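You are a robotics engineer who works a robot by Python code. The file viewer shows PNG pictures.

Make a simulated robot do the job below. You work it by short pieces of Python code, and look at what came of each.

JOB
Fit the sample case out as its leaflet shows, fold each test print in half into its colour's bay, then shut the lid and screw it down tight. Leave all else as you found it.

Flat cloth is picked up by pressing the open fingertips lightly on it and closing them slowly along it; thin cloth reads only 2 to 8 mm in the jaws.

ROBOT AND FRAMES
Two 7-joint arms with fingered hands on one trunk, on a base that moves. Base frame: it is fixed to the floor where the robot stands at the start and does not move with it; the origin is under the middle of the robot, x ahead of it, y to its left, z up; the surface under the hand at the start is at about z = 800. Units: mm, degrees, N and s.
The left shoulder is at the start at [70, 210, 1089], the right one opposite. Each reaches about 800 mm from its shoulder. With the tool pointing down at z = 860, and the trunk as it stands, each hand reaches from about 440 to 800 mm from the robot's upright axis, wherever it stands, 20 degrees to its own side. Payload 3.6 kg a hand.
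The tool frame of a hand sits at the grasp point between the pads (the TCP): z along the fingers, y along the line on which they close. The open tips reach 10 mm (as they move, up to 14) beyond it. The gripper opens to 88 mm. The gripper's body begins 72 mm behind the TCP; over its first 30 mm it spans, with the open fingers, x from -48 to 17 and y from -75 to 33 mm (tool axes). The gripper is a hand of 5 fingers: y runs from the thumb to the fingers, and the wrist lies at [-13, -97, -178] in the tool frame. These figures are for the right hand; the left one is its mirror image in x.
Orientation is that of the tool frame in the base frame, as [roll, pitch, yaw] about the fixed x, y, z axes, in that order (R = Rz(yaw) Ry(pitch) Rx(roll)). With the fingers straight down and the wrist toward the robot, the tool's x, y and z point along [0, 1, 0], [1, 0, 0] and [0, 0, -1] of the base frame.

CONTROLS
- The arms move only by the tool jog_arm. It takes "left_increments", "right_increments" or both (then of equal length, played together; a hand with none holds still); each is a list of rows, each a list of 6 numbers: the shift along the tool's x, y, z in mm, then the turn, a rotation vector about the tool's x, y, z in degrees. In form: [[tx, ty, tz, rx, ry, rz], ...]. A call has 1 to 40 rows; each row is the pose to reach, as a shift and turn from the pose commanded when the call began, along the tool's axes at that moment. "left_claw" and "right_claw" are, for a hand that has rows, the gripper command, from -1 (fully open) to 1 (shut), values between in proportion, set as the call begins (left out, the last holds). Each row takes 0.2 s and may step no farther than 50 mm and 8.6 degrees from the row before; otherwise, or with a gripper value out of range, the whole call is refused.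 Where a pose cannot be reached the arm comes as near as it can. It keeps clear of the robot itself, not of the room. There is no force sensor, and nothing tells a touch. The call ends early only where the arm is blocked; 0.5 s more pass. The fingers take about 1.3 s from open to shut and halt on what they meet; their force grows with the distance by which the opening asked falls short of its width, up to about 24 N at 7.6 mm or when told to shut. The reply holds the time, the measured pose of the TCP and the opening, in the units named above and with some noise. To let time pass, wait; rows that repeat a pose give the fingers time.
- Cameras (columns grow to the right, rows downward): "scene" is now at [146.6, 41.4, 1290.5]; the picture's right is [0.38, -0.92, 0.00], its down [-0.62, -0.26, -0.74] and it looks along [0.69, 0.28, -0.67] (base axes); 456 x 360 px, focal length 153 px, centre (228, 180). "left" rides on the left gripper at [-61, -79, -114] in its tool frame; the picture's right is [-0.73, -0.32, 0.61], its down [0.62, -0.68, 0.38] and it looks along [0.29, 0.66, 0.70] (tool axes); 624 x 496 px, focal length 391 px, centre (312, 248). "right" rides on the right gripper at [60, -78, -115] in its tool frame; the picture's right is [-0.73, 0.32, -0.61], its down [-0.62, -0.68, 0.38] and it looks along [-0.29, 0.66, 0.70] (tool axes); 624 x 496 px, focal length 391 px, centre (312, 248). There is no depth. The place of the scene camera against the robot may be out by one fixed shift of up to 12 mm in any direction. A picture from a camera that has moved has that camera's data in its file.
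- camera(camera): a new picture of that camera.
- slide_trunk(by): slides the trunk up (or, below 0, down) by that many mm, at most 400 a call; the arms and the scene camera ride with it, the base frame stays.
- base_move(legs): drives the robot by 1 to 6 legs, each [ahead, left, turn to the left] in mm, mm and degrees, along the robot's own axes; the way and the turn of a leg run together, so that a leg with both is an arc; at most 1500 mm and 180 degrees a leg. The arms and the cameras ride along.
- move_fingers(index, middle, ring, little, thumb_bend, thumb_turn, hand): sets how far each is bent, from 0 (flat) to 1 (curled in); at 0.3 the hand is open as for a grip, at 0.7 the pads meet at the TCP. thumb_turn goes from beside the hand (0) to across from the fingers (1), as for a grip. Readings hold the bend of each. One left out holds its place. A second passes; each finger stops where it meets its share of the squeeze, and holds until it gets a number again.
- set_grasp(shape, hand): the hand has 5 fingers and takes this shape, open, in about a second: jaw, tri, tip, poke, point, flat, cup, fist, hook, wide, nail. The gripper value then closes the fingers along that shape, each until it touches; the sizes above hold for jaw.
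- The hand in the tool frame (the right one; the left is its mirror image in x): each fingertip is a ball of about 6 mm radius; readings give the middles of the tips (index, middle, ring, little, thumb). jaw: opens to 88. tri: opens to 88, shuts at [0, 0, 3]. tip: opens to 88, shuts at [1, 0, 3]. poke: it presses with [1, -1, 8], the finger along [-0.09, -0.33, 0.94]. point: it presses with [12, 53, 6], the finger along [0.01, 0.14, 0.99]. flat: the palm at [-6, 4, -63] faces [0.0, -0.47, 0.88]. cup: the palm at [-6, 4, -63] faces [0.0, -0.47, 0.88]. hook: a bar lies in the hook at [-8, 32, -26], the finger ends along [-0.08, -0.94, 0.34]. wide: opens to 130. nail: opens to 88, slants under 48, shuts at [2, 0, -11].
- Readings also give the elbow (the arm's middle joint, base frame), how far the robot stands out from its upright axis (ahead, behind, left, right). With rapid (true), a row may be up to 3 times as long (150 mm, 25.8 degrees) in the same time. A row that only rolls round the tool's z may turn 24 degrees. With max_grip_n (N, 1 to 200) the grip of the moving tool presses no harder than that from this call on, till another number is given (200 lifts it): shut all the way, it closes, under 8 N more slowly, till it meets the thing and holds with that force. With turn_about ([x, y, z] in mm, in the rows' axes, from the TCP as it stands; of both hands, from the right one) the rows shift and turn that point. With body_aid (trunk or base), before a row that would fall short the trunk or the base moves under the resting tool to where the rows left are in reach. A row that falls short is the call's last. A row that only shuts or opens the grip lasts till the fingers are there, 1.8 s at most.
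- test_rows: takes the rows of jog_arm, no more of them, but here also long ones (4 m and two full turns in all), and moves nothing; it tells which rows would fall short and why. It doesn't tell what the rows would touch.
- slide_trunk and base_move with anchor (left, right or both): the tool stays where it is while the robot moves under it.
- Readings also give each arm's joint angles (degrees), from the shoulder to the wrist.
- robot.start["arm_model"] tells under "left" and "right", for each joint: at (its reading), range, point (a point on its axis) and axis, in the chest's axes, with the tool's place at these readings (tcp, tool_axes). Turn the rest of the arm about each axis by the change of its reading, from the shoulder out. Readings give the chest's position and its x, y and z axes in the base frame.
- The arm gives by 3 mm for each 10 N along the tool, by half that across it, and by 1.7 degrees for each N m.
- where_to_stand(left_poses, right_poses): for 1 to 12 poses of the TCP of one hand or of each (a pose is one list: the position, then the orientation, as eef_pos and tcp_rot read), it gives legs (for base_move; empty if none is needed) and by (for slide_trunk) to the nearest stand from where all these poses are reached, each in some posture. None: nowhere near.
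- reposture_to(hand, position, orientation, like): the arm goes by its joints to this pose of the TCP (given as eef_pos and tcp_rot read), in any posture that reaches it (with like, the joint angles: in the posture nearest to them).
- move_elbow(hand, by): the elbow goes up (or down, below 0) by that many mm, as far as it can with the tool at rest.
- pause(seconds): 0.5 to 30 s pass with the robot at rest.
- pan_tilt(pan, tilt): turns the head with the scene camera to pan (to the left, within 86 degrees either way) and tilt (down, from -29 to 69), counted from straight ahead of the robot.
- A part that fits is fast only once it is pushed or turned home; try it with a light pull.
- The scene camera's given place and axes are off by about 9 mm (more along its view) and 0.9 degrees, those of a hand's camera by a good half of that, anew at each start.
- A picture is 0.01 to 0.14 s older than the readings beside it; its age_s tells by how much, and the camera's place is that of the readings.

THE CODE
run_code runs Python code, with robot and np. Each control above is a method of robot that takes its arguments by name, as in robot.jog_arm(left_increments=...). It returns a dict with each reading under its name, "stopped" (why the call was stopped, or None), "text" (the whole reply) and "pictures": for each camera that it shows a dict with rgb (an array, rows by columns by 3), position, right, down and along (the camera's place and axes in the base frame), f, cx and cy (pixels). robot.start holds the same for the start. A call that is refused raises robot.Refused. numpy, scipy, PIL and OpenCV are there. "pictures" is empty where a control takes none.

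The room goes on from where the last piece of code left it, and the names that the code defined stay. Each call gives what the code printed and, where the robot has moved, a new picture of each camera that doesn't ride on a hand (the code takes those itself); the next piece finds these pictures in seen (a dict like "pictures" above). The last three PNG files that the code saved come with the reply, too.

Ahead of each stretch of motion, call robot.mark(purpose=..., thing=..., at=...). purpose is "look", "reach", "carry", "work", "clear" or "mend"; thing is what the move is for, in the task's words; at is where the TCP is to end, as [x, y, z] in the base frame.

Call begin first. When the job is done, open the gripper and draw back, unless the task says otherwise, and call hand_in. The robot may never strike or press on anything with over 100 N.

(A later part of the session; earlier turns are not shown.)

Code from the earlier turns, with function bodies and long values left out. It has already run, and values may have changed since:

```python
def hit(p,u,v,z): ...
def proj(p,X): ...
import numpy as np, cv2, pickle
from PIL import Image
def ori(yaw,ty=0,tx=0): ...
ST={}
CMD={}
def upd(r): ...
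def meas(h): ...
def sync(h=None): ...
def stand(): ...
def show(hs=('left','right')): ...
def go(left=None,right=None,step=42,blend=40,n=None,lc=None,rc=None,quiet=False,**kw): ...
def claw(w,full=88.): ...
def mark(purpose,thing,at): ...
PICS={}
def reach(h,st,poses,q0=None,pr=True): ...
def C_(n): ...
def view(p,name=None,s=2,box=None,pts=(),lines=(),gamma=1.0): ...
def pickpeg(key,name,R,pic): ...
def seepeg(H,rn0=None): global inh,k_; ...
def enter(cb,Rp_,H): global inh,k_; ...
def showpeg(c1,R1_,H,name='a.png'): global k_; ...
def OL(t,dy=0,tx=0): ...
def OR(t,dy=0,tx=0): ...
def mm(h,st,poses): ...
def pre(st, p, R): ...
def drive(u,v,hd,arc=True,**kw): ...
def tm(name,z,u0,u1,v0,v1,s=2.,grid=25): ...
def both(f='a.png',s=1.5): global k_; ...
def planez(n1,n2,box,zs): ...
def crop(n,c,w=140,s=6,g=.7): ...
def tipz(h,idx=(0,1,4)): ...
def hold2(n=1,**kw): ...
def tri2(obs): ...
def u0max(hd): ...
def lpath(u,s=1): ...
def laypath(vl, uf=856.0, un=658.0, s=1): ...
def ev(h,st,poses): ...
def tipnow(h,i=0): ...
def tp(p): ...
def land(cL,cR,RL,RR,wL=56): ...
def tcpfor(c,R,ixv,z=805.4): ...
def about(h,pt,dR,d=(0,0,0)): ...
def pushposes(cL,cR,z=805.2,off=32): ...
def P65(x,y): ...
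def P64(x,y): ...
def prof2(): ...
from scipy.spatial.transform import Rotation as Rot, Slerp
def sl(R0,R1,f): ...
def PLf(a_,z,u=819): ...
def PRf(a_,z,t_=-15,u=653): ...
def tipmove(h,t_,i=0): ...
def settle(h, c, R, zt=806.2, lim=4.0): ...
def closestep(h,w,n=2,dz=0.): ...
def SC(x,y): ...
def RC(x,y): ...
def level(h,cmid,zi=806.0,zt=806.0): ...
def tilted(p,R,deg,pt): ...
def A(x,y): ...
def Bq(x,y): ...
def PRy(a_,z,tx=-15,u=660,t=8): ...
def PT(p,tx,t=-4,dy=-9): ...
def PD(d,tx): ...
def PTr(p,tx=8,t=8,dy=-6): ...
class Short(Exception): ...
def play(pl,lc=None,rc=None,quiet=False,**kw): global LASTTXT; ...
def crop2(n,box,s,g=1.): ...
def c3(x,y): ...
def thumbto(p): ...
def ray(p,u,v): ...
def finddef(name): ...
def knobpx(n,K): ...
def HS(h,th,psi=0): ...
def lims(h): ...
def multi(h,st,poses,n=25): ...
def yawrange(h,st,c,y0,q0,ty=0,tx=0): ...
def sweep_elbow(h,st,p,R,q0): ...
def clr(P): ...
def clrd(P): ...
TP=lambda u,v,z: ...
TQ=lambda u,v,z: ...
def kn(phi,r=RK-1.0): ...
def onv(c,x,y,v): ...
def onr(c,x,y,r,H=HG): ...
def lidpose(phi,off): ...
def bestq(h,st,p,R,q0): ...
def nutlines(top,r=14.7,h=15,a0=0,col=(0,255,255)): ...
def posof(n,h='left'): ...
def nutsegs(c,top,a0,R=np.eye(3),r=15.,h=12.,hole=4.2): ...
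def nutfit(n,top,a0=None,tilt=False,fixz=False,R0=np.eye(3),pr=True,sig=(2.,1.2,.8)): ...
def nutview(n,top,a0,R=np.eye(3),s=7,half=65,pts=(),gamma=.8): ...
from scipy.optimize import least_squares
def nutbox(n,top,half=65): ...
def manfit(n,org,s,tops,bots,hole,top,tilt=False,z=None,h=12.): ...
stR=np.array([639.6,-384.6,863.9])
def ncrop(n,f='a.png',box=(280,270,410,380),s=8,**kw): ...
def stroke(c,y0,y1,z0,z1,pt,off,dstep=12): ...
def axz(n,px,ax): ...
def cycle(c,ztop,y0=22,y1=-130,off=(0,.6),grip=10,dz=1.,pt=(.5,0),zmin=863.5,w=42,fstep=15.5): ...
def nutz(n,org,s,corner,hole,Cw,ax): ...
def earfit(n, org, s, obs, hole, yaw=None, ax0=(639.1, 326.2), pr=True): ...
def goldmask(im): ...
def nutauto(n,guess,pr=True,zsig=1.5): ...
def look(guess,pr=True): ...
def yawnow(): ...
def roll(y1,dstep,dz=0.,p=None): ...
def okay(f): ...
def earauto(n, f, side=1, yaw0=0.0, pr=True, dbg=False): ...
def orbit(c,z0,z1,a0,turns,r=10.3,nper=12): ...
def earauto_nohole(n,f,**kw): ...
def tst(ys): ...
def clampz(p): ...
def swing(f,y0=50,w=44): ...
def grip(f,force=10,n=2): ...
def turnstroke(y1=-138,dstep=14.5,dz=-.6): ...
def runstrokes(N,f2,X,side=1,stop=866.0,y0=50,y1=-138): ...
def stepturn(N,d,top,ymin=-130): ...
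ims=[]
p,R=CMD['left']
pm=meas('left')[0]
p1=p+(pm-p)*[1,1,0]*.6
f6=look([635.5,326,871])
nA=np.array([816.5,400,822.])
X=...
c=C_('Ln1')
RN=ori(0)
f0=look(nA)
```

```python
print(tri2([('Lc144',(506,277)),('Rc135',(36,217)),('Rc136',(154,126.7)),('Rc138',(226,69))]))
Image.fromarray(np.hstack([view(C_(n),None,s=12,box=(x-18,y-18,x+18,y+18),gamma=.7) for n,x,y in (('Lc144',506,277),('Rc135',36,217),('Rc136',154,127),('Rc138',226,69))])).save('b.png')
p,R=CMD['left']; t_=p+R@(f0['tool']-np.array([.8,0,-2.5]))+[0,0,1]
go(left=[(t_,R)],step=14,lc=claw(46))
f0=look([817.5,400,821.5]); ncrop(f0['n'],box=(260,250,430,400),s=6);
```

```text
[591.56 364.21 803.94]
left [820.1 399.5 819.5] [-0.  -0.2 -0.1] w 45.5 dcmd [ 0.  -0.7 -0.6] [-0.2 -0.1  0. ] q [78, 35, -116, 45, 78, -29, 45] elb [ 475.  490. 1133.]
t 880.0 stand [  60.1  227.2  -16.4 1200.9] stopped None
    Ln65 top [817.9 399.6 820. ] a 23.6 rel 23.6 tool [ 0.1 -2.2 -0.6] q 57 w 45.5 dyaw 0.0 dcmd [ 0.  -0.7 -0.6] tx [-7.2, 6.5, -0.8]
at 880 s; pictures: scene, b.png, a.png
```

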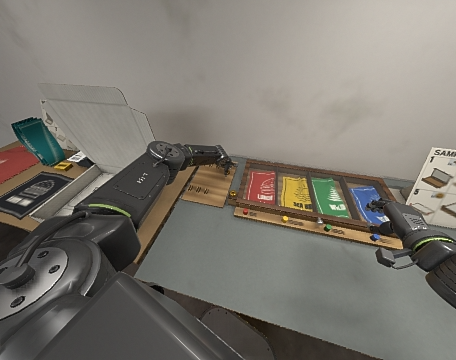

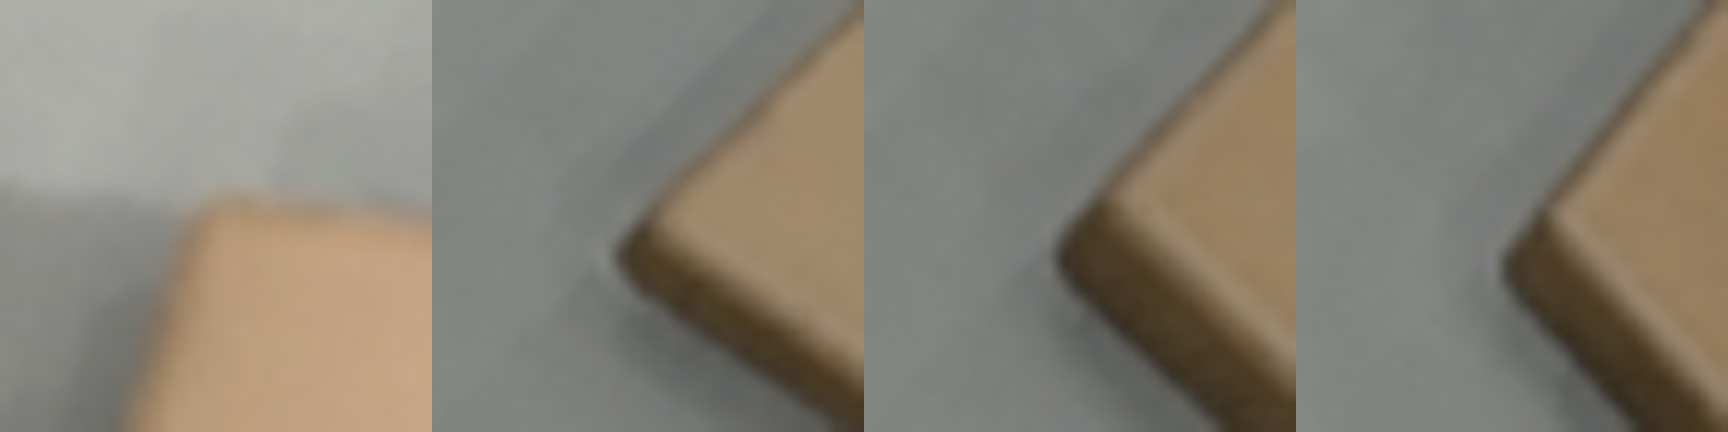

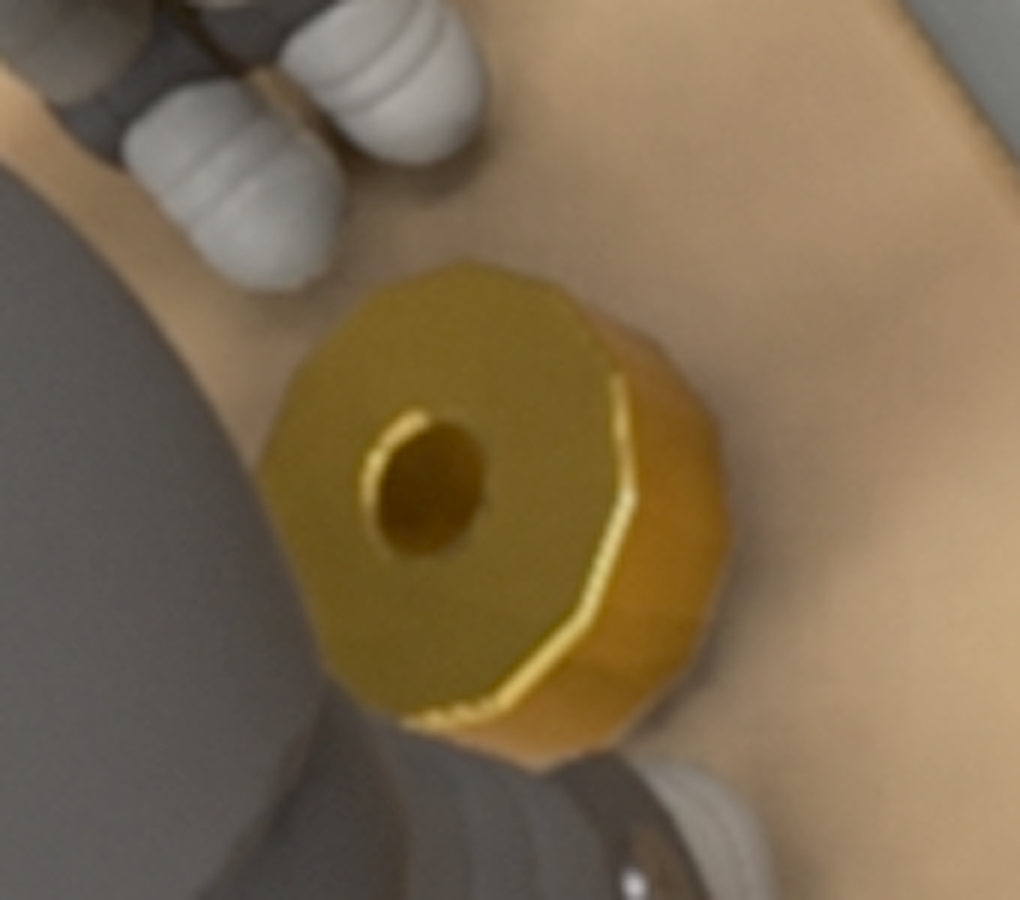

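```python
p,R=CMD['left']; t_=(p+R@np.array([-.8,-2.0,1.6]),R)
play({'left':[t_]*5},lc=1,max_grip_n=8,quiet=True)
f1=look([817.5,400,821.5])
p,R=CMD['left']
stS=(56,-335,-16)
tS=(np.array([639.6,-384.6,915.]),ori(20))
if ST['left_width']>18:
    mark('carry','brass nut',stR+[0,0,12])
    play({'left':[(p+[0,0,z],R) for z in (5,12,24,42)]},quiet=True)
    f2=look([817.5,400,863]); ncrop(f2['n'],box=(260,250,430,400),s=6)
print(pre(stS,*tS))
for v0 in (-335,-370,-400):
    print(v0); reach('left',(58,v0,-16,1200),[(np.array([640,-385,870.]),ori(y)) for y in (30,0,-60,-110,-125)],[80,45,-115,100,50,-70,110])
```

```text
Ln66 top [818.7 401.3 820.4] a 26.4 rel 26.4 tool [ 2.9  1.5 -2.2] q 42 w 22.4 dyaw 0.0 dcmd [-0.9 -1.  -0.3] tx [-6.5, 7.2, 0.2]
    Ln67 top [817.8 398.8 860.7] a 27.5 rel 27.5 tool [ 0.5  1.1 -0.1] q 42 w 22.5 dyaw -0.0 dcmd [-1.3 -1.1  0.1] tx [-6.5, 7.2, 0.5]
(array([642.33, 174.49, 915.  ]), array([[-0.34,  0.94,  0.  ],
       [ 0.94,  0.34,  0.  ],
       [ 0.  ,  0.  , -1.  ]]))
-335
   [ 640. -385.  870.] [30.  0.  0.] q [93, 16, -123, 85, 62, -77, 126] e 0.0 0.0 m 4 elb [ 488. -180. 1200.]
   [ 640. -385.  870.] [-0.  0.  0.] q [83, 30, -108, 94, 42, -69, 98] e 0.0 0.0 m 12 elb [ 483. -108. 1157.]
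   [ 640. -385.  870.] [-60.   0.   0.] q [74, 40, -95, 88, 72, -38, 9] e 0.0 0.0 m 43 elb [ 463.  -51. 1130.]
   [ 640. -385.  870.] [-110.    0.    0.] q [69, 29, -81, 60, 111, -66, -74] e 0.0 0.0 m 15 elb [ 470. -108. 1105.]
   [ 640. -385.  870.] [-125.    0.    0.] q [73, 23, -86, 48, 118, -76, -92] e 0.0 0.0 m 5 elb [ 477. -144. 1116.]
-370
   [ 640. -385.  870.] [30.  0.  0.] q [93, 22, -123, 90, 58, -77, 126] e 0.0 0.0 m 4 elb [ 489. -180. 1200.]
   [ 640. -385.  870.] [-0.  0.  0.] q [81, 36, -107, 99, 40, -69, 96] e 0.0 0.0 m 12 elb [ 475. -108. 1154.]
   [ 640. -385.  870.] [-60.   0.   0.] q [74, 46, -94, 91, 75, -37, 5] e 0.0 0.0 m 44 elb [ 452.  -59. 1133.]
   [ 640. -385.  870.] [-110.    0.    0.] q [69, 34, -81, 64, 112, -66, -75] e 0.0 0.0 m 15 elb [ 465. -115. 1108.]
   [ 640. -385.  870.] [-125.    0.    0.] q [73, 28, -87, 53, 119, -76, -93] e 0.0 0.0 m 5 elb [ 475. -148. 1119.]
-400
   [ 640. -385.  870.] [30.  0.  0.] q [92, 28, -122, 95, 55, -77, 126] e 0.0 0.0 m 4 elb [ 487. -179. 1198.]
   [ 640. -385.  870.] [-0.  0.  0.] q [80, 42, -105, 102, 38, -68, 94] e 0.0 0.0 m 13 elb [ 465. -110. 1150.]
   [ 640. -385.  870.] [-60.   0.   0.] q [73, 50, -93, 93, 77, -37, 1] e 0.0 0.0 m 44 elb [ 441.  -67. 1134.]
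   [ 640. -385.  870.] [-110.    0.    0.] q [68, 39, -81, 66, 113, -67, -78] e 0.0 0.0 m 14 elb [ 460. -123. 1110.]
   [ 640. -385.  870.] [-125.    0.    0.] q [73, 33, -88, 56, 120, -76, -95] e 0.0 0.0 m 5 elb [ 472. -154. 1122.]
at 883 s; pictures: scene, a.png
```

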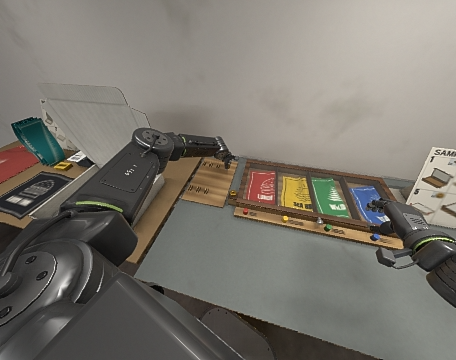

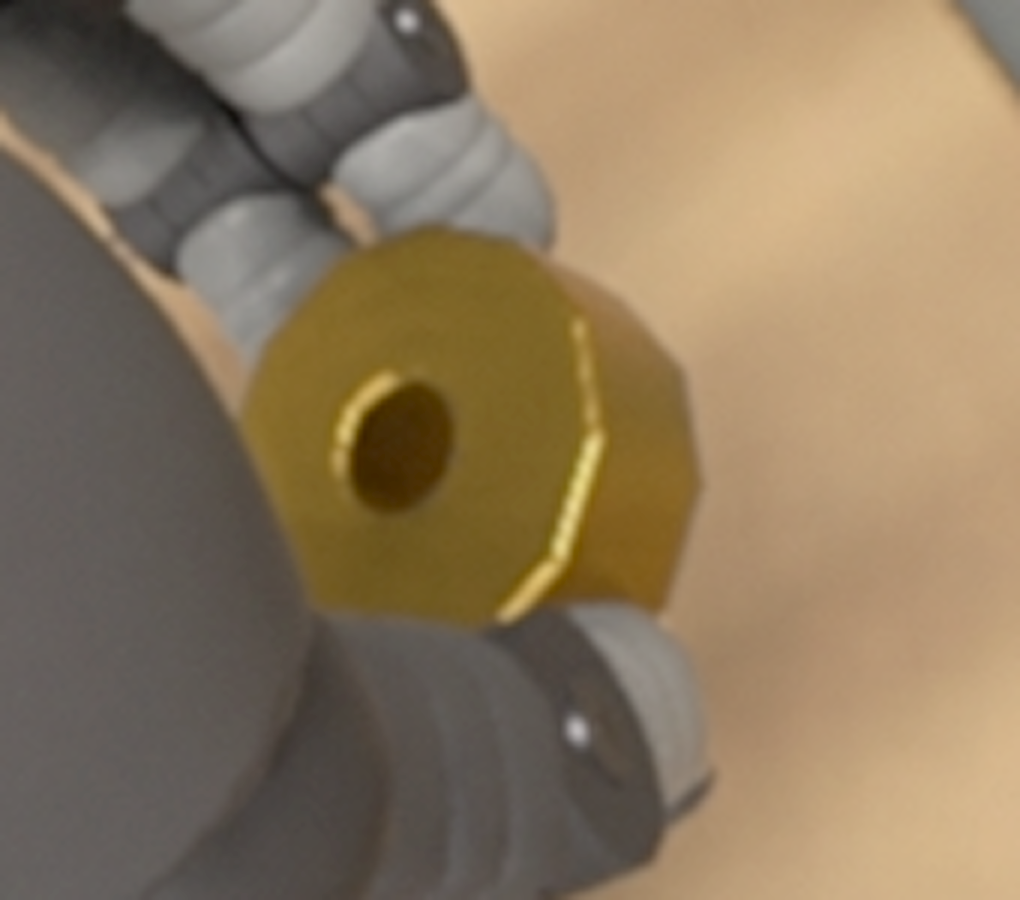

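```python
stS=(55,-318,-16)
pS,RSs=pre(stS,np.array([636,-384.6,918.]),ori(20))
p,R=CMD['left']
go(left=[(np.array([790,370,905.]),ori(4)),(pS,RSs)],step=36)
r=upd(robot.move_elbow(hand='right',by=-215)); print(r['text'][:300]); sync('right'); show(['right']); print(ST['stands out'],ST['left_width'])
```

```text
left [638.3 156.9 918.3] [19.7 -0.1 -0.2] w 22.4 dcmd [-1.3 -0.7  0.3] [-0.  -0.2  0.1] q [100, 16, -123, 91, 63, -74, 120] elb [ 490.  390. 1236.]
t 886.1 stand [  60.4  226.9  -16.4 1200.3] stopped None
time: 888.0
left_eef_pos: [441.3, 487.4, 918.2]
left_tcp_rot: [179.8, 0.1, 143.6]
left_width: 20.8
left_shape: tri
left_bend: [0.62, 0.61, 1.0, 1.0, 0.59, 1.0]
left_fingertips: [[-8.5, 14.3, 2.2], [7.4, 15.9, 2.5], [20.7, -3.8, -54.8], [30.7, -4.4, -60.3], [-0.4, -18.6, 3.4]]
left_joint angles: [100
right [ 506.4  -73.2 1033.2] [ -1.2   0.5 -29.9] w 31.9 dcmd [0. 0. 0.] [0. 0. 0.] q [16, 29, -12, 135, 21, -72, 21] elb [ 124. -161.  948.]
t 888.0 stand [  59.6  228.   -16.4 1200. ] stopped None
[619.0, 267.0, 346.0, 425.0] 20.8
at 888 s; pictures: scene
```

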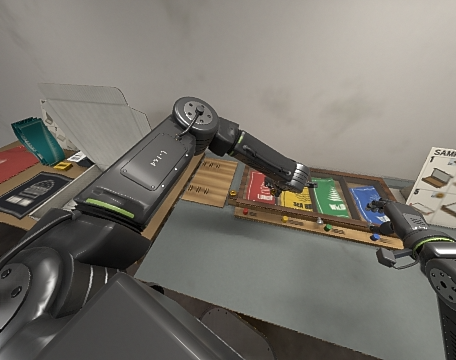

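```python
drive(*stS); show(['left'])
f0=look(meas('left')[0]+[0,0,1])
view(C_(f0['n']),'a.png',s=4,box=(260,220,540,470),gamma=.7,pts=[stR,[stR[0],stR[1],853]])
```

```text
stand [  57.15 -320.32  -16.3  1200.2 ]
left [ 635.4 -396.1  917.3] [19.   0.  -0.4] w 20.8 dcmd [-1.2 -0.2  0.2] [-0.  -0.2 -0. ] q [100, 16, -124, 91, 63, -74, 120] elb [ 485. -159. 1236.]
t 891.0 stand [  57.1 -320.3  -16.3 1200.2] stopped None
    Ln68 top [ 637.2 -391.4  917.2] a 16.4 rel 27.4 tool [3.9 3.3 0.1] q 34 w 20.8 dyaw -0.0 dcmd [-1.2 -0.2  0.2] tx [-8.5, 7.4, -0.4]
at 891 s; pictures: scene, a.png
```

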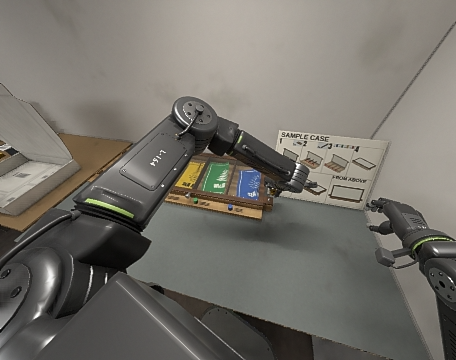

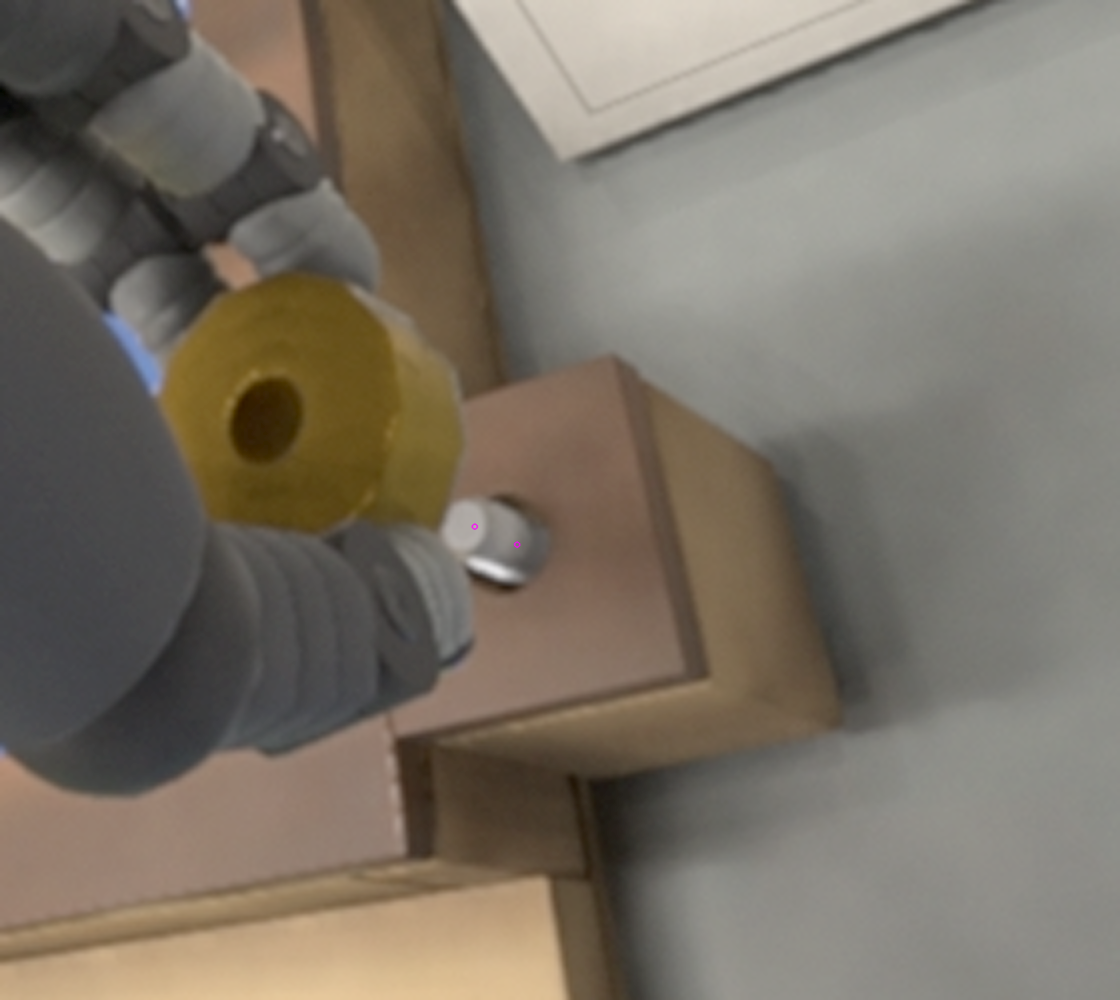

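```python
XR=earfit('Ln68',(260,220),4,[((20,-20,853),(613,355)),((-20,-20,853),(688,675)),((-20,20,853),(397,738)),((20,-20,800),(768,455)),((-20,-20,800),(840,722))],(466,523),ax0=(639.6,-384.6))
c=C_('Ln68'); print(hit(c,260+466/4,220+523/4,863.9))
view(c,'a.png',s=8,box=(290,280,410,380),gamma=.7);
```

```text
Ln68 axis [ 640.1 -383. ] dz -0.4 yaw 0.6 top 863.79 rms 0.60
[ 640.34 -383.47  863.9 ]
at 891 s; pictures: a.png
```

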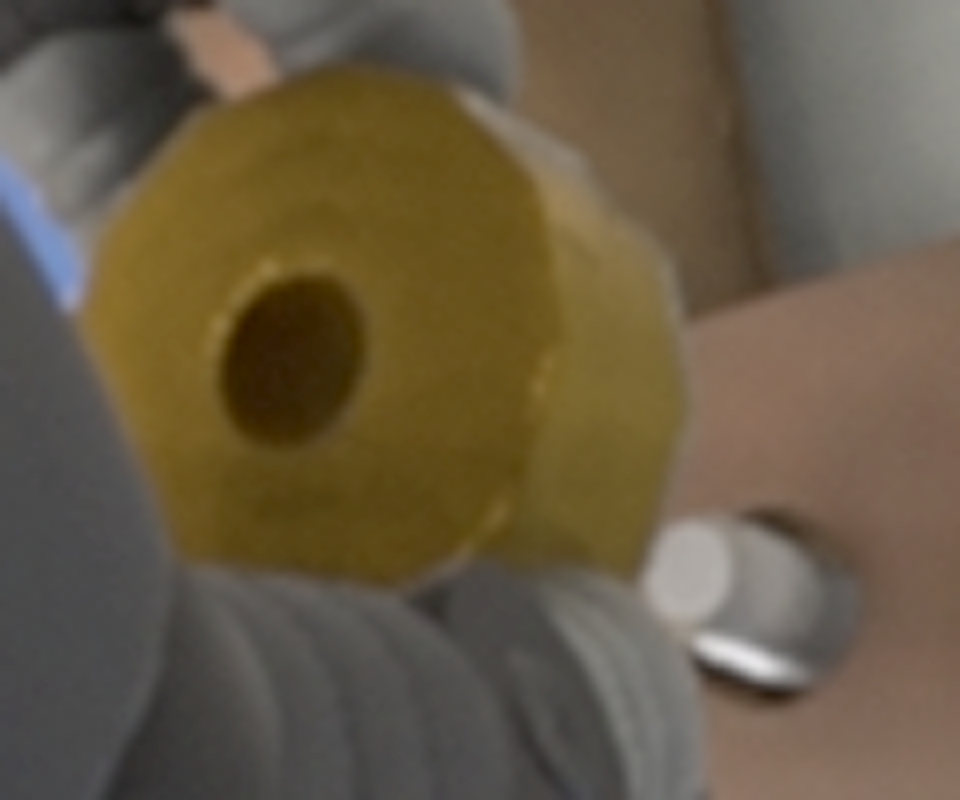

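```python
pm,Rm=posof('Ln68'); g=pm+Rm@np.array([1.5,.6,-1.8])
tops=[(330,62),(450,85),(535,185),(562,335),(505,515),(88,255),(195,118)]; bots=[(585,160),(672,265),(692,405)]
ta,aa,Ra=manfit('Ln68',(290,280),8,tops,bots,[(287,357)],g); tb,ab,Rb=manfit('Ln68',(290,280),8,tops,bots,[(287,357)],g,tilt=True)
sR=np.array([640.2,-383.2,863.7])
ptR=((ta+tb)/2-pm)@Rm; print(ptR)
p,R=CMD['left']; d=sR+[0,0,12+21]-(pm+Rm@ptR); R2=ori(20)@Rm.T@R
print(d)
go(left=[(p+d,R2)],step=12)
f0=look(meas('left')[0]+[0,0,1]); ncrop(f0['n'],box=(280,270,420,390),s=7,pts=[sR]);
```

```text
Ln68 top [ 634.6 -394.5  921.9] a 17.5 tilt [-0.  0.] tool [ 1.9 -0.2 -4.6] rms 0.81
Ln68 top [ 634.1 -395.1  923. ] a 18.0 tilt [-0.1  1.8] tool [ 1.4 -0.8 -5.7] rms 0.74
[ 1.65 -0.51 -5.11]
[  5.84  11.56 -25.71]
left [ 641.6 -383.2  892. ] [20.  -0.1 -0.1] w 20.8 dcmd [-0.9  1.2  0.6] [-0.1 -0.4  0. ] q [97, 17, -124, 89, 61, -73, 120] elb [ 491. -159. 1223.]
t 893.1 stand [  57.6 -315.6  -16.6 1199.8] stopped None
    Ln69 top [ 642.7 -380.8  892.7] a 17.7 rel 27.7 tool [ 1.8  1.8 -0.7] q 32 w 20.8 dyaw 0.0 dcmd [-0.9  1.2  0.6] tx [-8.5, 7.4, -0.4]
at 893 s; pictures: scene, a.png
```

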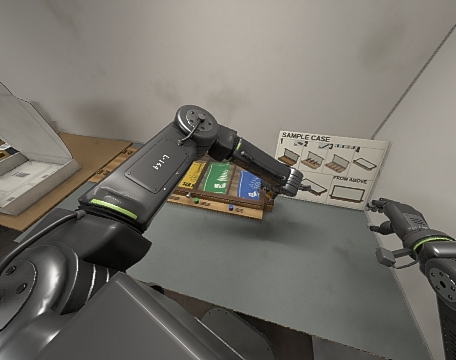

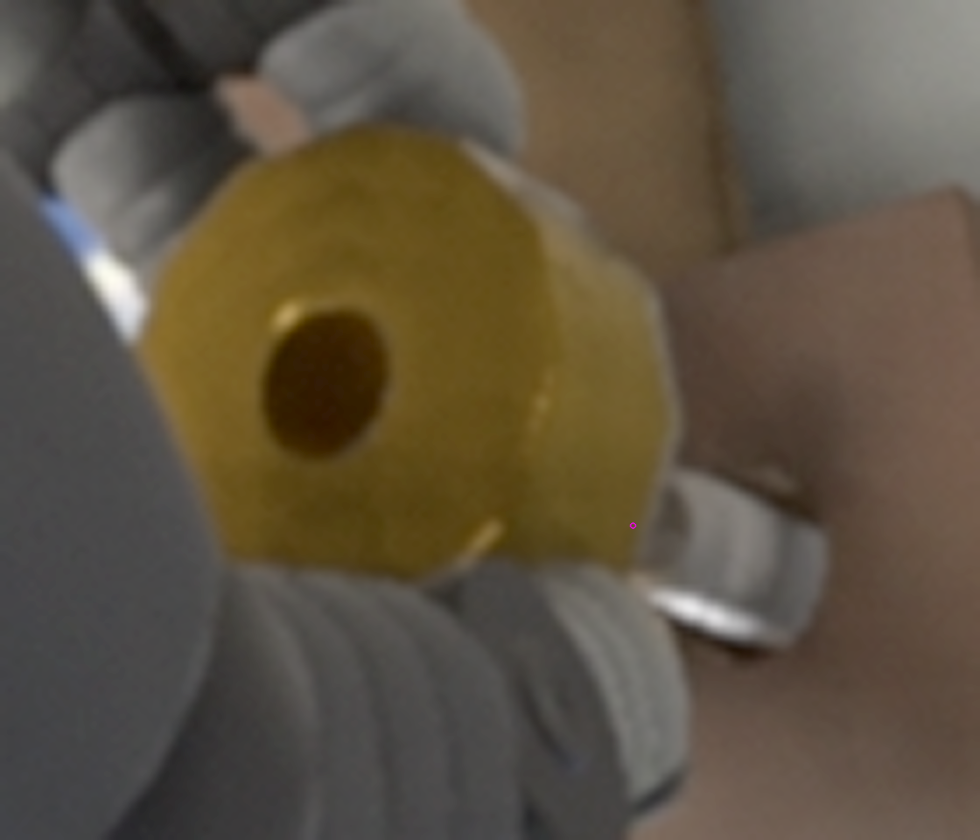

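```python
import inspect
f=look(np.array([640.5,-383,894.]))
print(f, ST['left_width'], meas('left')[0])
ncrop(f['n'],f='a.png',box=(270,260,430,400),s=7,pts=[sR,f['top']])
view(C_(f['n']),'b.png',s=1.6,gamma=.8)
```

```text
    Ln70 top [ 642.8 -380.8  892.5] a 17.6 rel 27.6 tool [ 1.9  1.9 -0.5] q 32 w 20.8 dyaw 0.0 dcmd [-0.9  1.2  0.6] tx [-8.5, 7.4, -0.4]
{'top': array([ 642.79, -380.77,  892.55]), 'a': np.float64(17.635572212523165), 'rel': np.float64(27.635397679509367), 'tool': array([ 1.88,  1.94, -0.55]), 'q': np.int64(32), 'hp': array([325.74, 324.71]), 'n': 'Ln70'} 20.8 [ 641.61 -383.2   892.  ]
at 893 s; pictures: a.png, b.png
```

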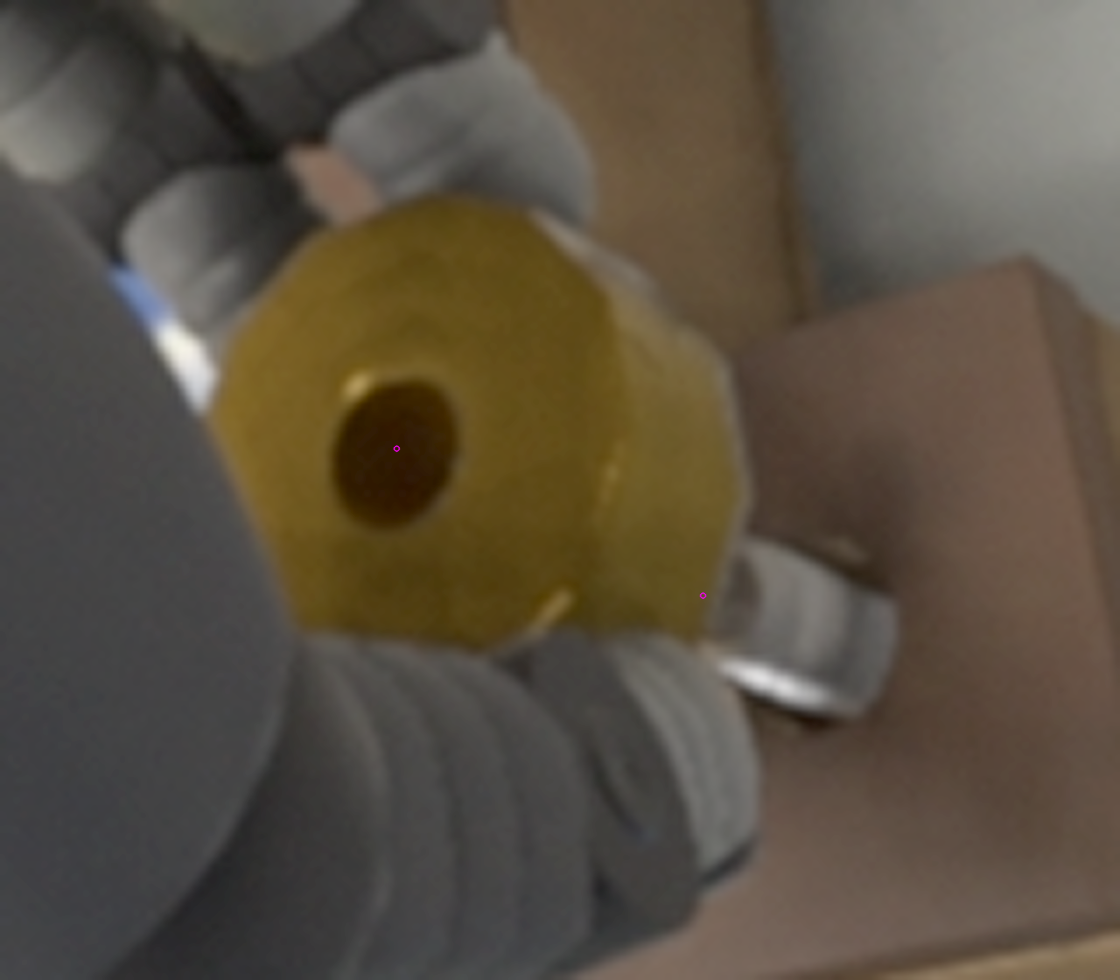

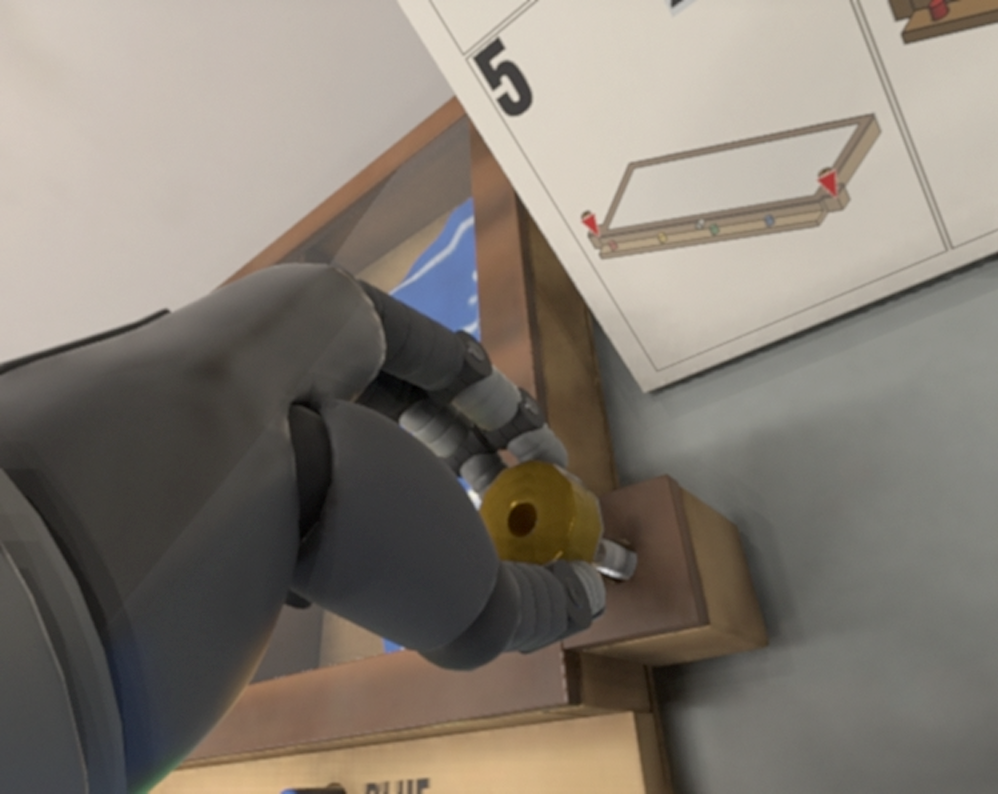

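```python
F=np.array(ST['left_fingertips'])[[0,1,4]]; print(F)
r=least_squares(lambda x:np.linalg.norm(F[:,:2]-x[:2],axis=1)-x[2],[0,0,20]); print('circum',r.x)
# same for earlier pictures with the first nut on its stud
for n in ['Ln%d'%i for i in range(1,71)]:
    if n not in PICS: continue
    st=PICS[n]['st']
    if 17<st['left_width']<25:
        F=np.array(st['left_fingertips'])[[0,1,4]]
        r=least_squares(lambda x:np.linalg.norm(F[:,:2]-x[:2],axis=1)-x[2],[0,0,20])
        pm,Rm=posof(n)
        print(n,np.round(r.x,1),'tipz',F[:,2],'tcp',np.round(pm,1))
c=C_('Ln70'); org=np.array([270,260]); s=7
px=lambda p:np.array(p,float)/s+org
print('ear corner',hit(c,*px((1028,258)),853),'stud base',hit(c,*px((852,655)),853),'stud top',hit(c,*px((718,600)),863.7))
for z in (892.5,894,895.5,897): print(z,hit(c,*px((396,452)),z))
```

```text
[[ -8.5  14.3   2.2]
 [  7.4  15.9   2.5]
 [ -0.4 -18.6   3.4]]
circum [ 1.05 -0.8  17.86]
Ln4 [ 2.8 -0.2 17.7] tipz [3.5 3.  1.8] tcp [716.7 418.  818.2]
Ln5 [ 1.4  0.1 17.8] tipz [2.9 2.4 1.8] tcp [715.4 418.  856.5]
Ln6 [ 1.4 -0.2 18. ] tipz [2.9 2.4 2.5] tcp [639.6 325.1 900.2]
Ln7 [ 1.4 -0.2 18. ] tipz [2.9 2.4 2.5] tcp [639.4 324.2 873.9]
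Ln8 [ 2.3 -0.4 17.9] tipz [3.4 2.4 2.5] tcp [640.7 323.2 871.3]
Ln9 [ 4.1 -0.1 17.9] tipz [3.3 3.1 1.1] tcp [637.4 328.4 867.6]
Ln10 [ 1.2  0.9 17.7] tipz [3.5 3.1 2.1] tcp [638.3 328.5 868.6]
Ln11 [-0.  -0.3 17.9] tipz [4.3 2.7 1.4] tcp [639.4 324.4 870.7]
Ln12 [ 0.6 -1.1 17.9] tipz [4.3 3.7 2.6] tcp [638.6 324.4 870.4]
Ln13 [ 0.9  0.4 18.1] tipz [3.5 3.  2.1] tcp [637.8 325.4 869.4]
Ln14 [ 1.6  0.6 18.5] tipz [3.5 2.9 1.9] tcp [638.8 328.2 867.7]
Ln15 [-1.   1.1 18.4] tipz [2.8 2.9 2. ] tcp [640.  326.8 868.6]
Ln16 [ 1.2  1.4 17.8] tipz [4.3 1.7 1.7] tcp [638.2 327.9 867.5]
Ln22 [-3.6  0.7 20.2] tipz [4.6 3.3 2.8] tcp [608.3 323.8 873.1]
Ln23 [-1.7 -7.4 19.4] tipz [1.1 1.6 2.5] tcp [633.9 327.1 872.5]
Ln24 [ 0.3 -4.9 18.3] tipz [1.2 1.8 2.9] tcp [639.4 327.2 871.6]
Ln32 [-1.4 -4.  19.7] tipz [2.8 3.8 2.3] tcp [637.8 326.8 868.9]
Ln33 [-2.6 -1.8 17.9] tipz [4.2 4.2 2.2] tcp [636.3 325.4 869.3]
Ln37 [ 2.1 -1.3 20.3] tipz [3.9 2.4 2.7] tcp [649.8 327.1 868.8]
Ln38 [-0.  -1.6 18.6] tipz [3.8 3.3 3.4] tcp [645.5 327.1 868.2]
Ln41 [ 1.   0.2 18.5] tipz [4.8 2.8 2.2] tcp [647.7 327.6 868.9]
Ln48 [ 7.7 -4.4 20.7] tipz [2.1 1.1 3.2] tcp [639.8 324.6 867. ]
Ln49 [ 1.9 -3.4 17.6] tipz [3.3 1.4 3.3] tcp [637.2 324.1 868. ]
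Ln50 [ 1.7 -3.4 18. ] tipz [2.4 0.1 2.9] tcp [636.7 323.9 868. ]
Ln51 [ 1.5 -2.4 17.3] tipz [1.9 1.6 3. ] tcp [636.6 324.1 867.6]
Ln52 [ 0.1 -2.6 17.5] tipz [2.  0.5 3.2] tcp [636.3 324.4 867.9]
Ln53 [ 0.1 -2.6 17.5] tipz [2.  0.5 3.2] tcp [636.3 324.4 867.9]
Ln66 [ 0.5 -1.4 18.5] tipz [2.7 2.4 1.9] tcp [817.2 398.4 818.2]
Ln67 [ 0.5 -1.1 18.2] tipz [2.7 2.4 1.8] tcp [816.7 398.3 860.6]
Ln68 [ 1.  -0.8 17.9] tipz [2.2 2.5 3.4] tcp [ 635.4 -396.1  917.3]
Ln69 [ 1.  -0.8 17.9] tipz [2.2 2.5 3.4] tcp [ 641.6 -383.2  892. ]
Ln70 [ 1.  -0.8 17.9] tipz [2.2 2.5 3.4] tcp [ 641.6 -383.2  892. ]
ear corner [ 659.93 -404.4   853.  ] stud base [ 637.67 -387.5   853.  ] stud top [ 639.68 -384.2   863.7 ]
892.5 [ 642.63 -380.67  892.5 ]
894 [ 641.94 -381.7   894.  ]
895.5 [ 641.25 -382.74  895.5 ]
897 [ 640.56 -383.78  897.  ]
at 893 s; pictures: none, as the robot has not moved
```

```python
p,R=CMD['left']; p0=p+[-.6,-.2,0]
mark('carry','second brass nut onto the right stud',[641,-383.4,870.5])
play({'left':[(np.r_[p0[:2],z],R) for z in (886,881,878,875.5,873,871,869.8)]},quiet=True)
f=look(np.array([640,-383.6,875.5]))
print(meas('left')[0],ST['left_fingertips'])
X=earauto(f['n'],f,side=-1)
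ncrop(f['n'],f='a.png',box=(270,260,440,410),s=6,pts=[f['top']])
```

```text
Ln71 top [ 632.9 -383.9  875.9] a 18.6 rel 28.7 tool [ 0.9 -5.6 -6.3] q 2 w 18.8 dyaw -0.1 dcmd [-3.4  1.8 -0.2] tx [-6.7, 6.5, 0.3]
[ 638.51 -382.79  869.6 ] [[-6.7, 9.6, 1.9], [6.5, 9.6, 2.3], [20.7, -3.8, -54.8], [30.7, -4.4, -60.3], [0.3, -11.5, 0.1]]
Ln71 axis [ 632.6 -384.3] dz 1.2 yaw -0.5 TOP 875.25 a 5.0 inl 21 25
at 895 s; pictures: scene, a.png
```

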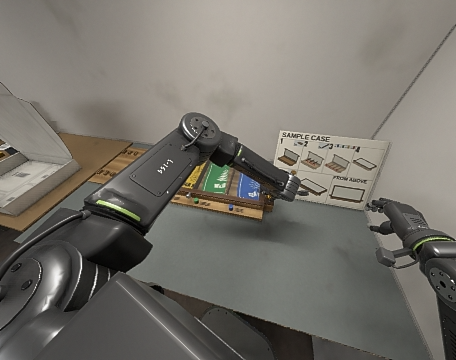

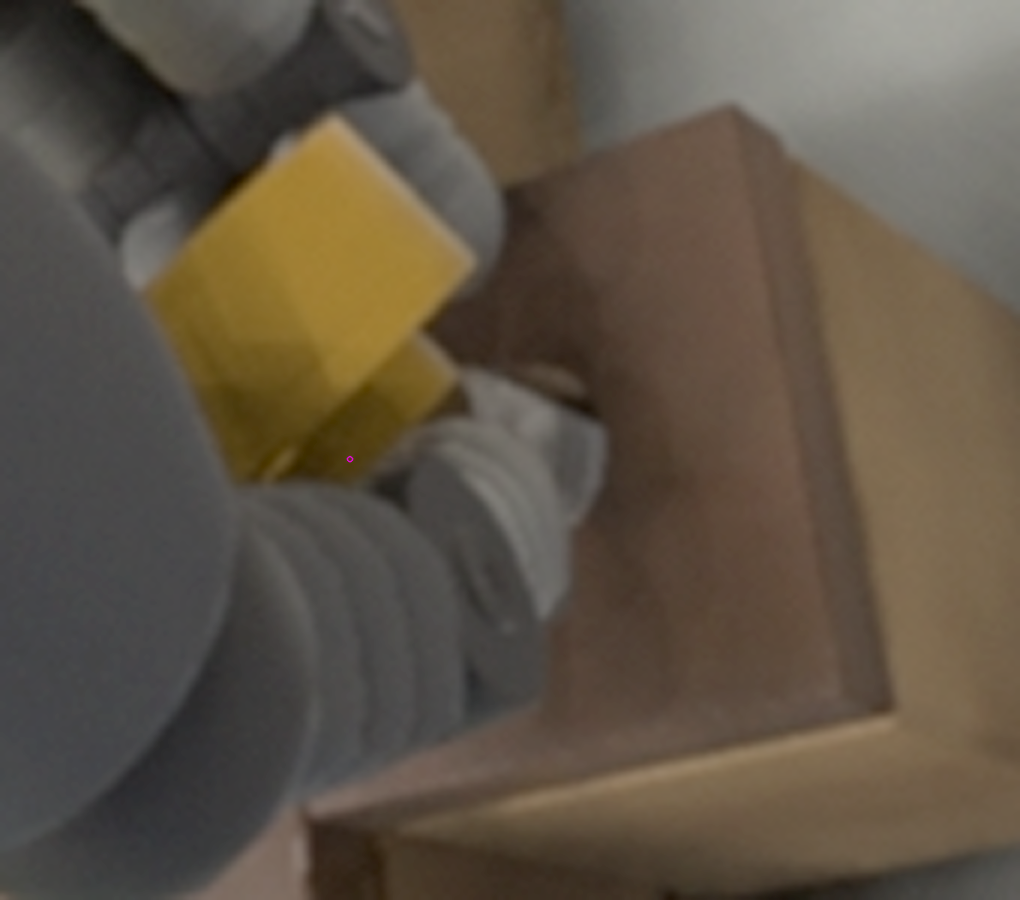

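```python
c=C_('Ln71'); org=np.array([270,260]); s=6
px=lambda p:np.array(p,float)/s+org
print('ear corners',hit(c,*px((733,103)),853),hit(c,*px((842,700)),853))
print('stud base',hit(c,*px((560,460)),853))
view(c,'b.png',s=1.7,gamma=.8)
view(c,'a.png',s=10,box=(280,265,385,375),gamma=.6)
print({k:ST[k] for k in ST if k.startswith('left')})
print(C_('Ln70')['position'],c['position'])
```

```text
ear corners [ 659.31 -402.74  853.  ] [ 618.55 -402.81  853.  ]
stud base [ 637.98 -385.55  853.  ]
{'left_eef_pos': [743.4, 39.7, 869.6], 'left_tcp_rot': [179.9, 0.0, 143.9], 'left_width': 18.8, 'left_shape': 'tri', 'left_bend': [0.68, 0.68, 1.0, 1.0, 0.62, 1.0], 'left_fingertips': [[-6.7, 9.6, 1.9], [6.5, 9.6, 2.3], [20.7, -3.8, -54.8], [30.7, -4.4, -60.3], [0.3, -11.5, 0.1]], 'left_joint angles': [94.5, 16.0, -124.9, 87.1, 58.9, -71.7, 121.6], 'left_elbow': [494.6, 141.2, 1207.5], "left joints allow a turn about the tool's z of": [70.0, -50.0]}
[ 587.21 -464.15 1013.33] [ 584.85 -462.81  990.33]
at 895 s; pictures: b.png, a.png
```

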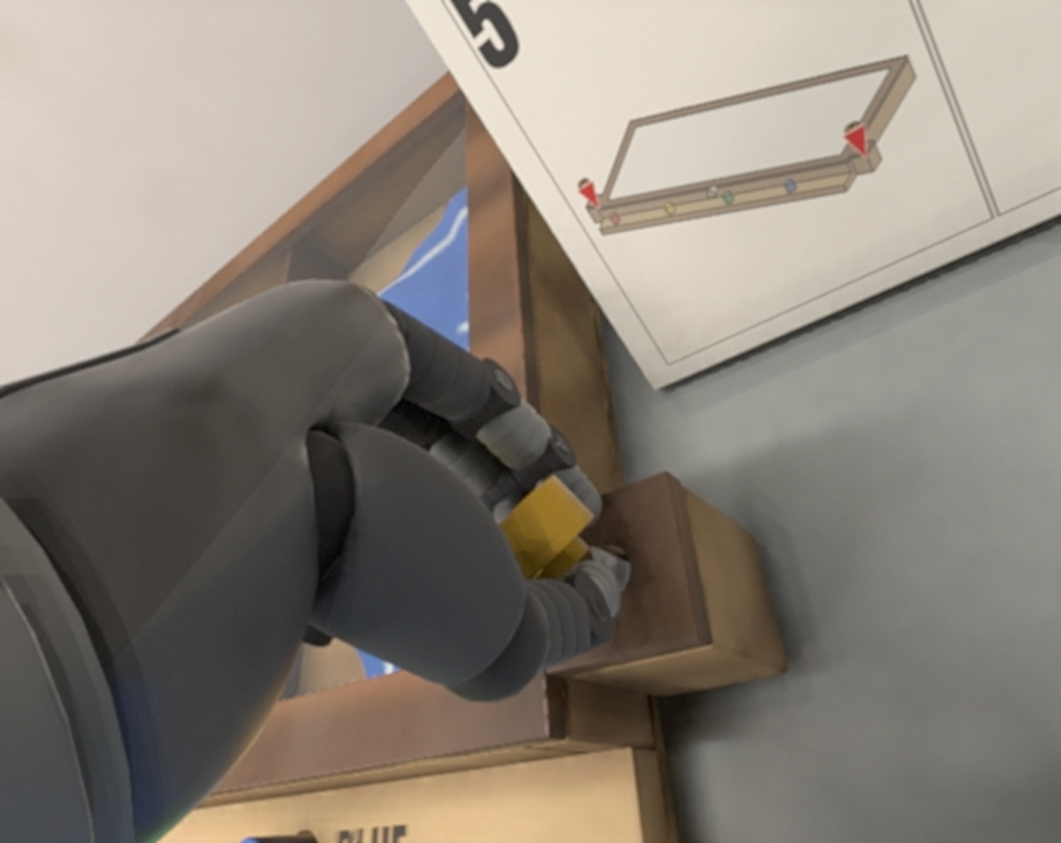

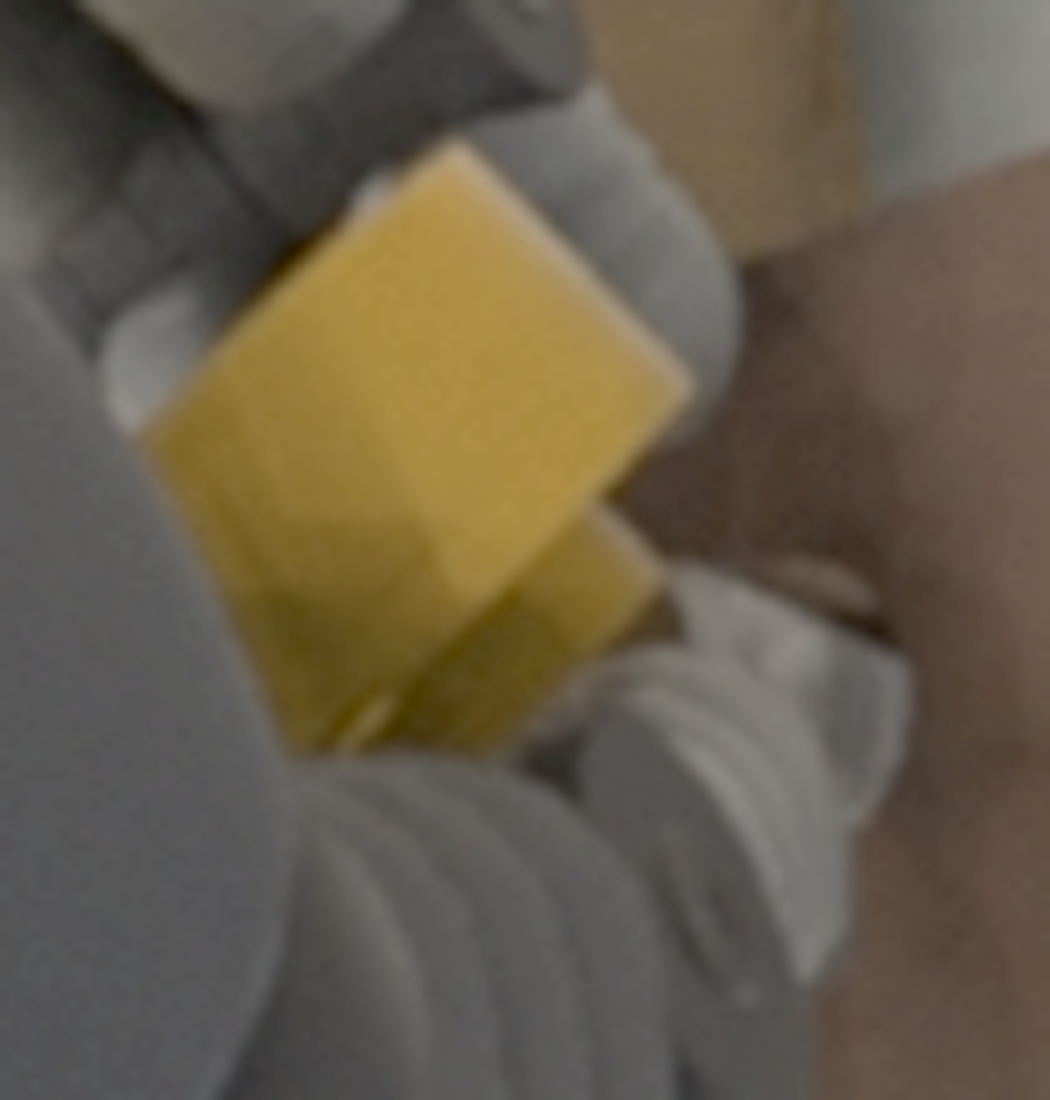

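```python
def nutmodel(x,rc=10.,hc=6.,h=12.):
    # x: top centre (tool), tilt about x, tilt about y, phase -> vertices in the tool frame
    R=Rot.from_euler('xy',[x[3],x[4]],degrees=True).as_matrix()
    a=np.radians(x[5]+np.arange(12)*30); U=np.c_[np.cos(a),np.sin(a),0*a]
    Vb=np.r_[U*15,U*15+[0,0,h]]@R.T+x[:3]; Vc=np.r_[U*rc+[0,0,h],U*rc+[0,0,h+hc]]@R.T+x[:3]
    return Vb,Vc,R
from scipy.spatial import ConvexHull
def hulld(P,q):
    H=ConvexHull(P); return (q@H.equations[:,:2].T+H.equations[:,2]).max(1)
n='Ln71'; c=C_(n); pm,Rm=posof(n)
org=np.array([280,265]); s=10
body=np.array([(455,138),(400,185),(330,250),(260,320),(200,385),(145,435),(540,222),(620,305),(696,385),(650,440),(600,495)])/s+org
col=np.array([(610,505),(640,542),(667,577),(620,630),(560,685),(500,745)])/s+org
inner=np.array([(530,565),(470,620),(410,680)])/s+org
sol=[]
for hc in (4,5,6):
  best=None
  for th in (40,55,70):
    for ph in (0,10,20):
        def res(x):
            Vb,Vc,R=nutmodel(x,rc=x[6],hc=hc); Pb=proj(c,Vb@Rm.T+pm); Pc=proj(c,Vc@Rm.T+pm)
            return np.r_[hulld(Pb,body),hulld(Pc,col),hulld(Pb,inner)*.5,(x[6]-9.5)*.3,x[0]*.1,x[4]*.02]
        r=least_squares(res,[0,4,-12,th,0,ph,9.5])
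        if best is None or r.cost<best.cost: best=r
  print(hc,np.round(best.x,1),best.cost); sol.append(best.x)
x=sol[-1]; Vb,Vc,R=nutmodel(x,rc=x[6]); print('axis down',R[:,2],'centre',x[:3]+R[:,2]*7.5,'lowest',Vb[Vb[:,2].argmax()],Vc[Vc[:,2].argmax()])
W_=lambda V:V@Rm.T+pm
L=[]
for V in (Vb,Vc):
    V=W_(V)
    for i in range(12): L+= [[V[i],V[(i+1)%12]],[V[12+i],V[12+(i+1)%12]]]
view(c,'a.png',s=8,box=(265,255,395,385),gamma=.6,lines=L,pts=[W_(np.array(ST['left_fingertips'][i])) for i in (0,1,4)]+[sR])
print('stud in tool',(np.array([639.3,-382.8,863.7])-pm)@Rm)
```

```text
4 [  2.1   5.3 -17.3  50.9  -8.1  50.5   9.3] 1.1316357011043703
5 [  4.6  10.9 -10.9  48.4  -3.5 114.1   9. ] 3.8097597730150756
6 [ 9.7 20.5  2.3 44.5 -2.1 -4.9  8.1] 8.215975882172877
axis down [-0.03 -0.7   0.71] centre [ 9.52 15.23  7.61] lowest [10.29 22.75 21.33] [ 9.73 13.62 20.76]
stud in tool [-0.28  0.73  5.9 ]
at 895 s; pictures: a.png
```

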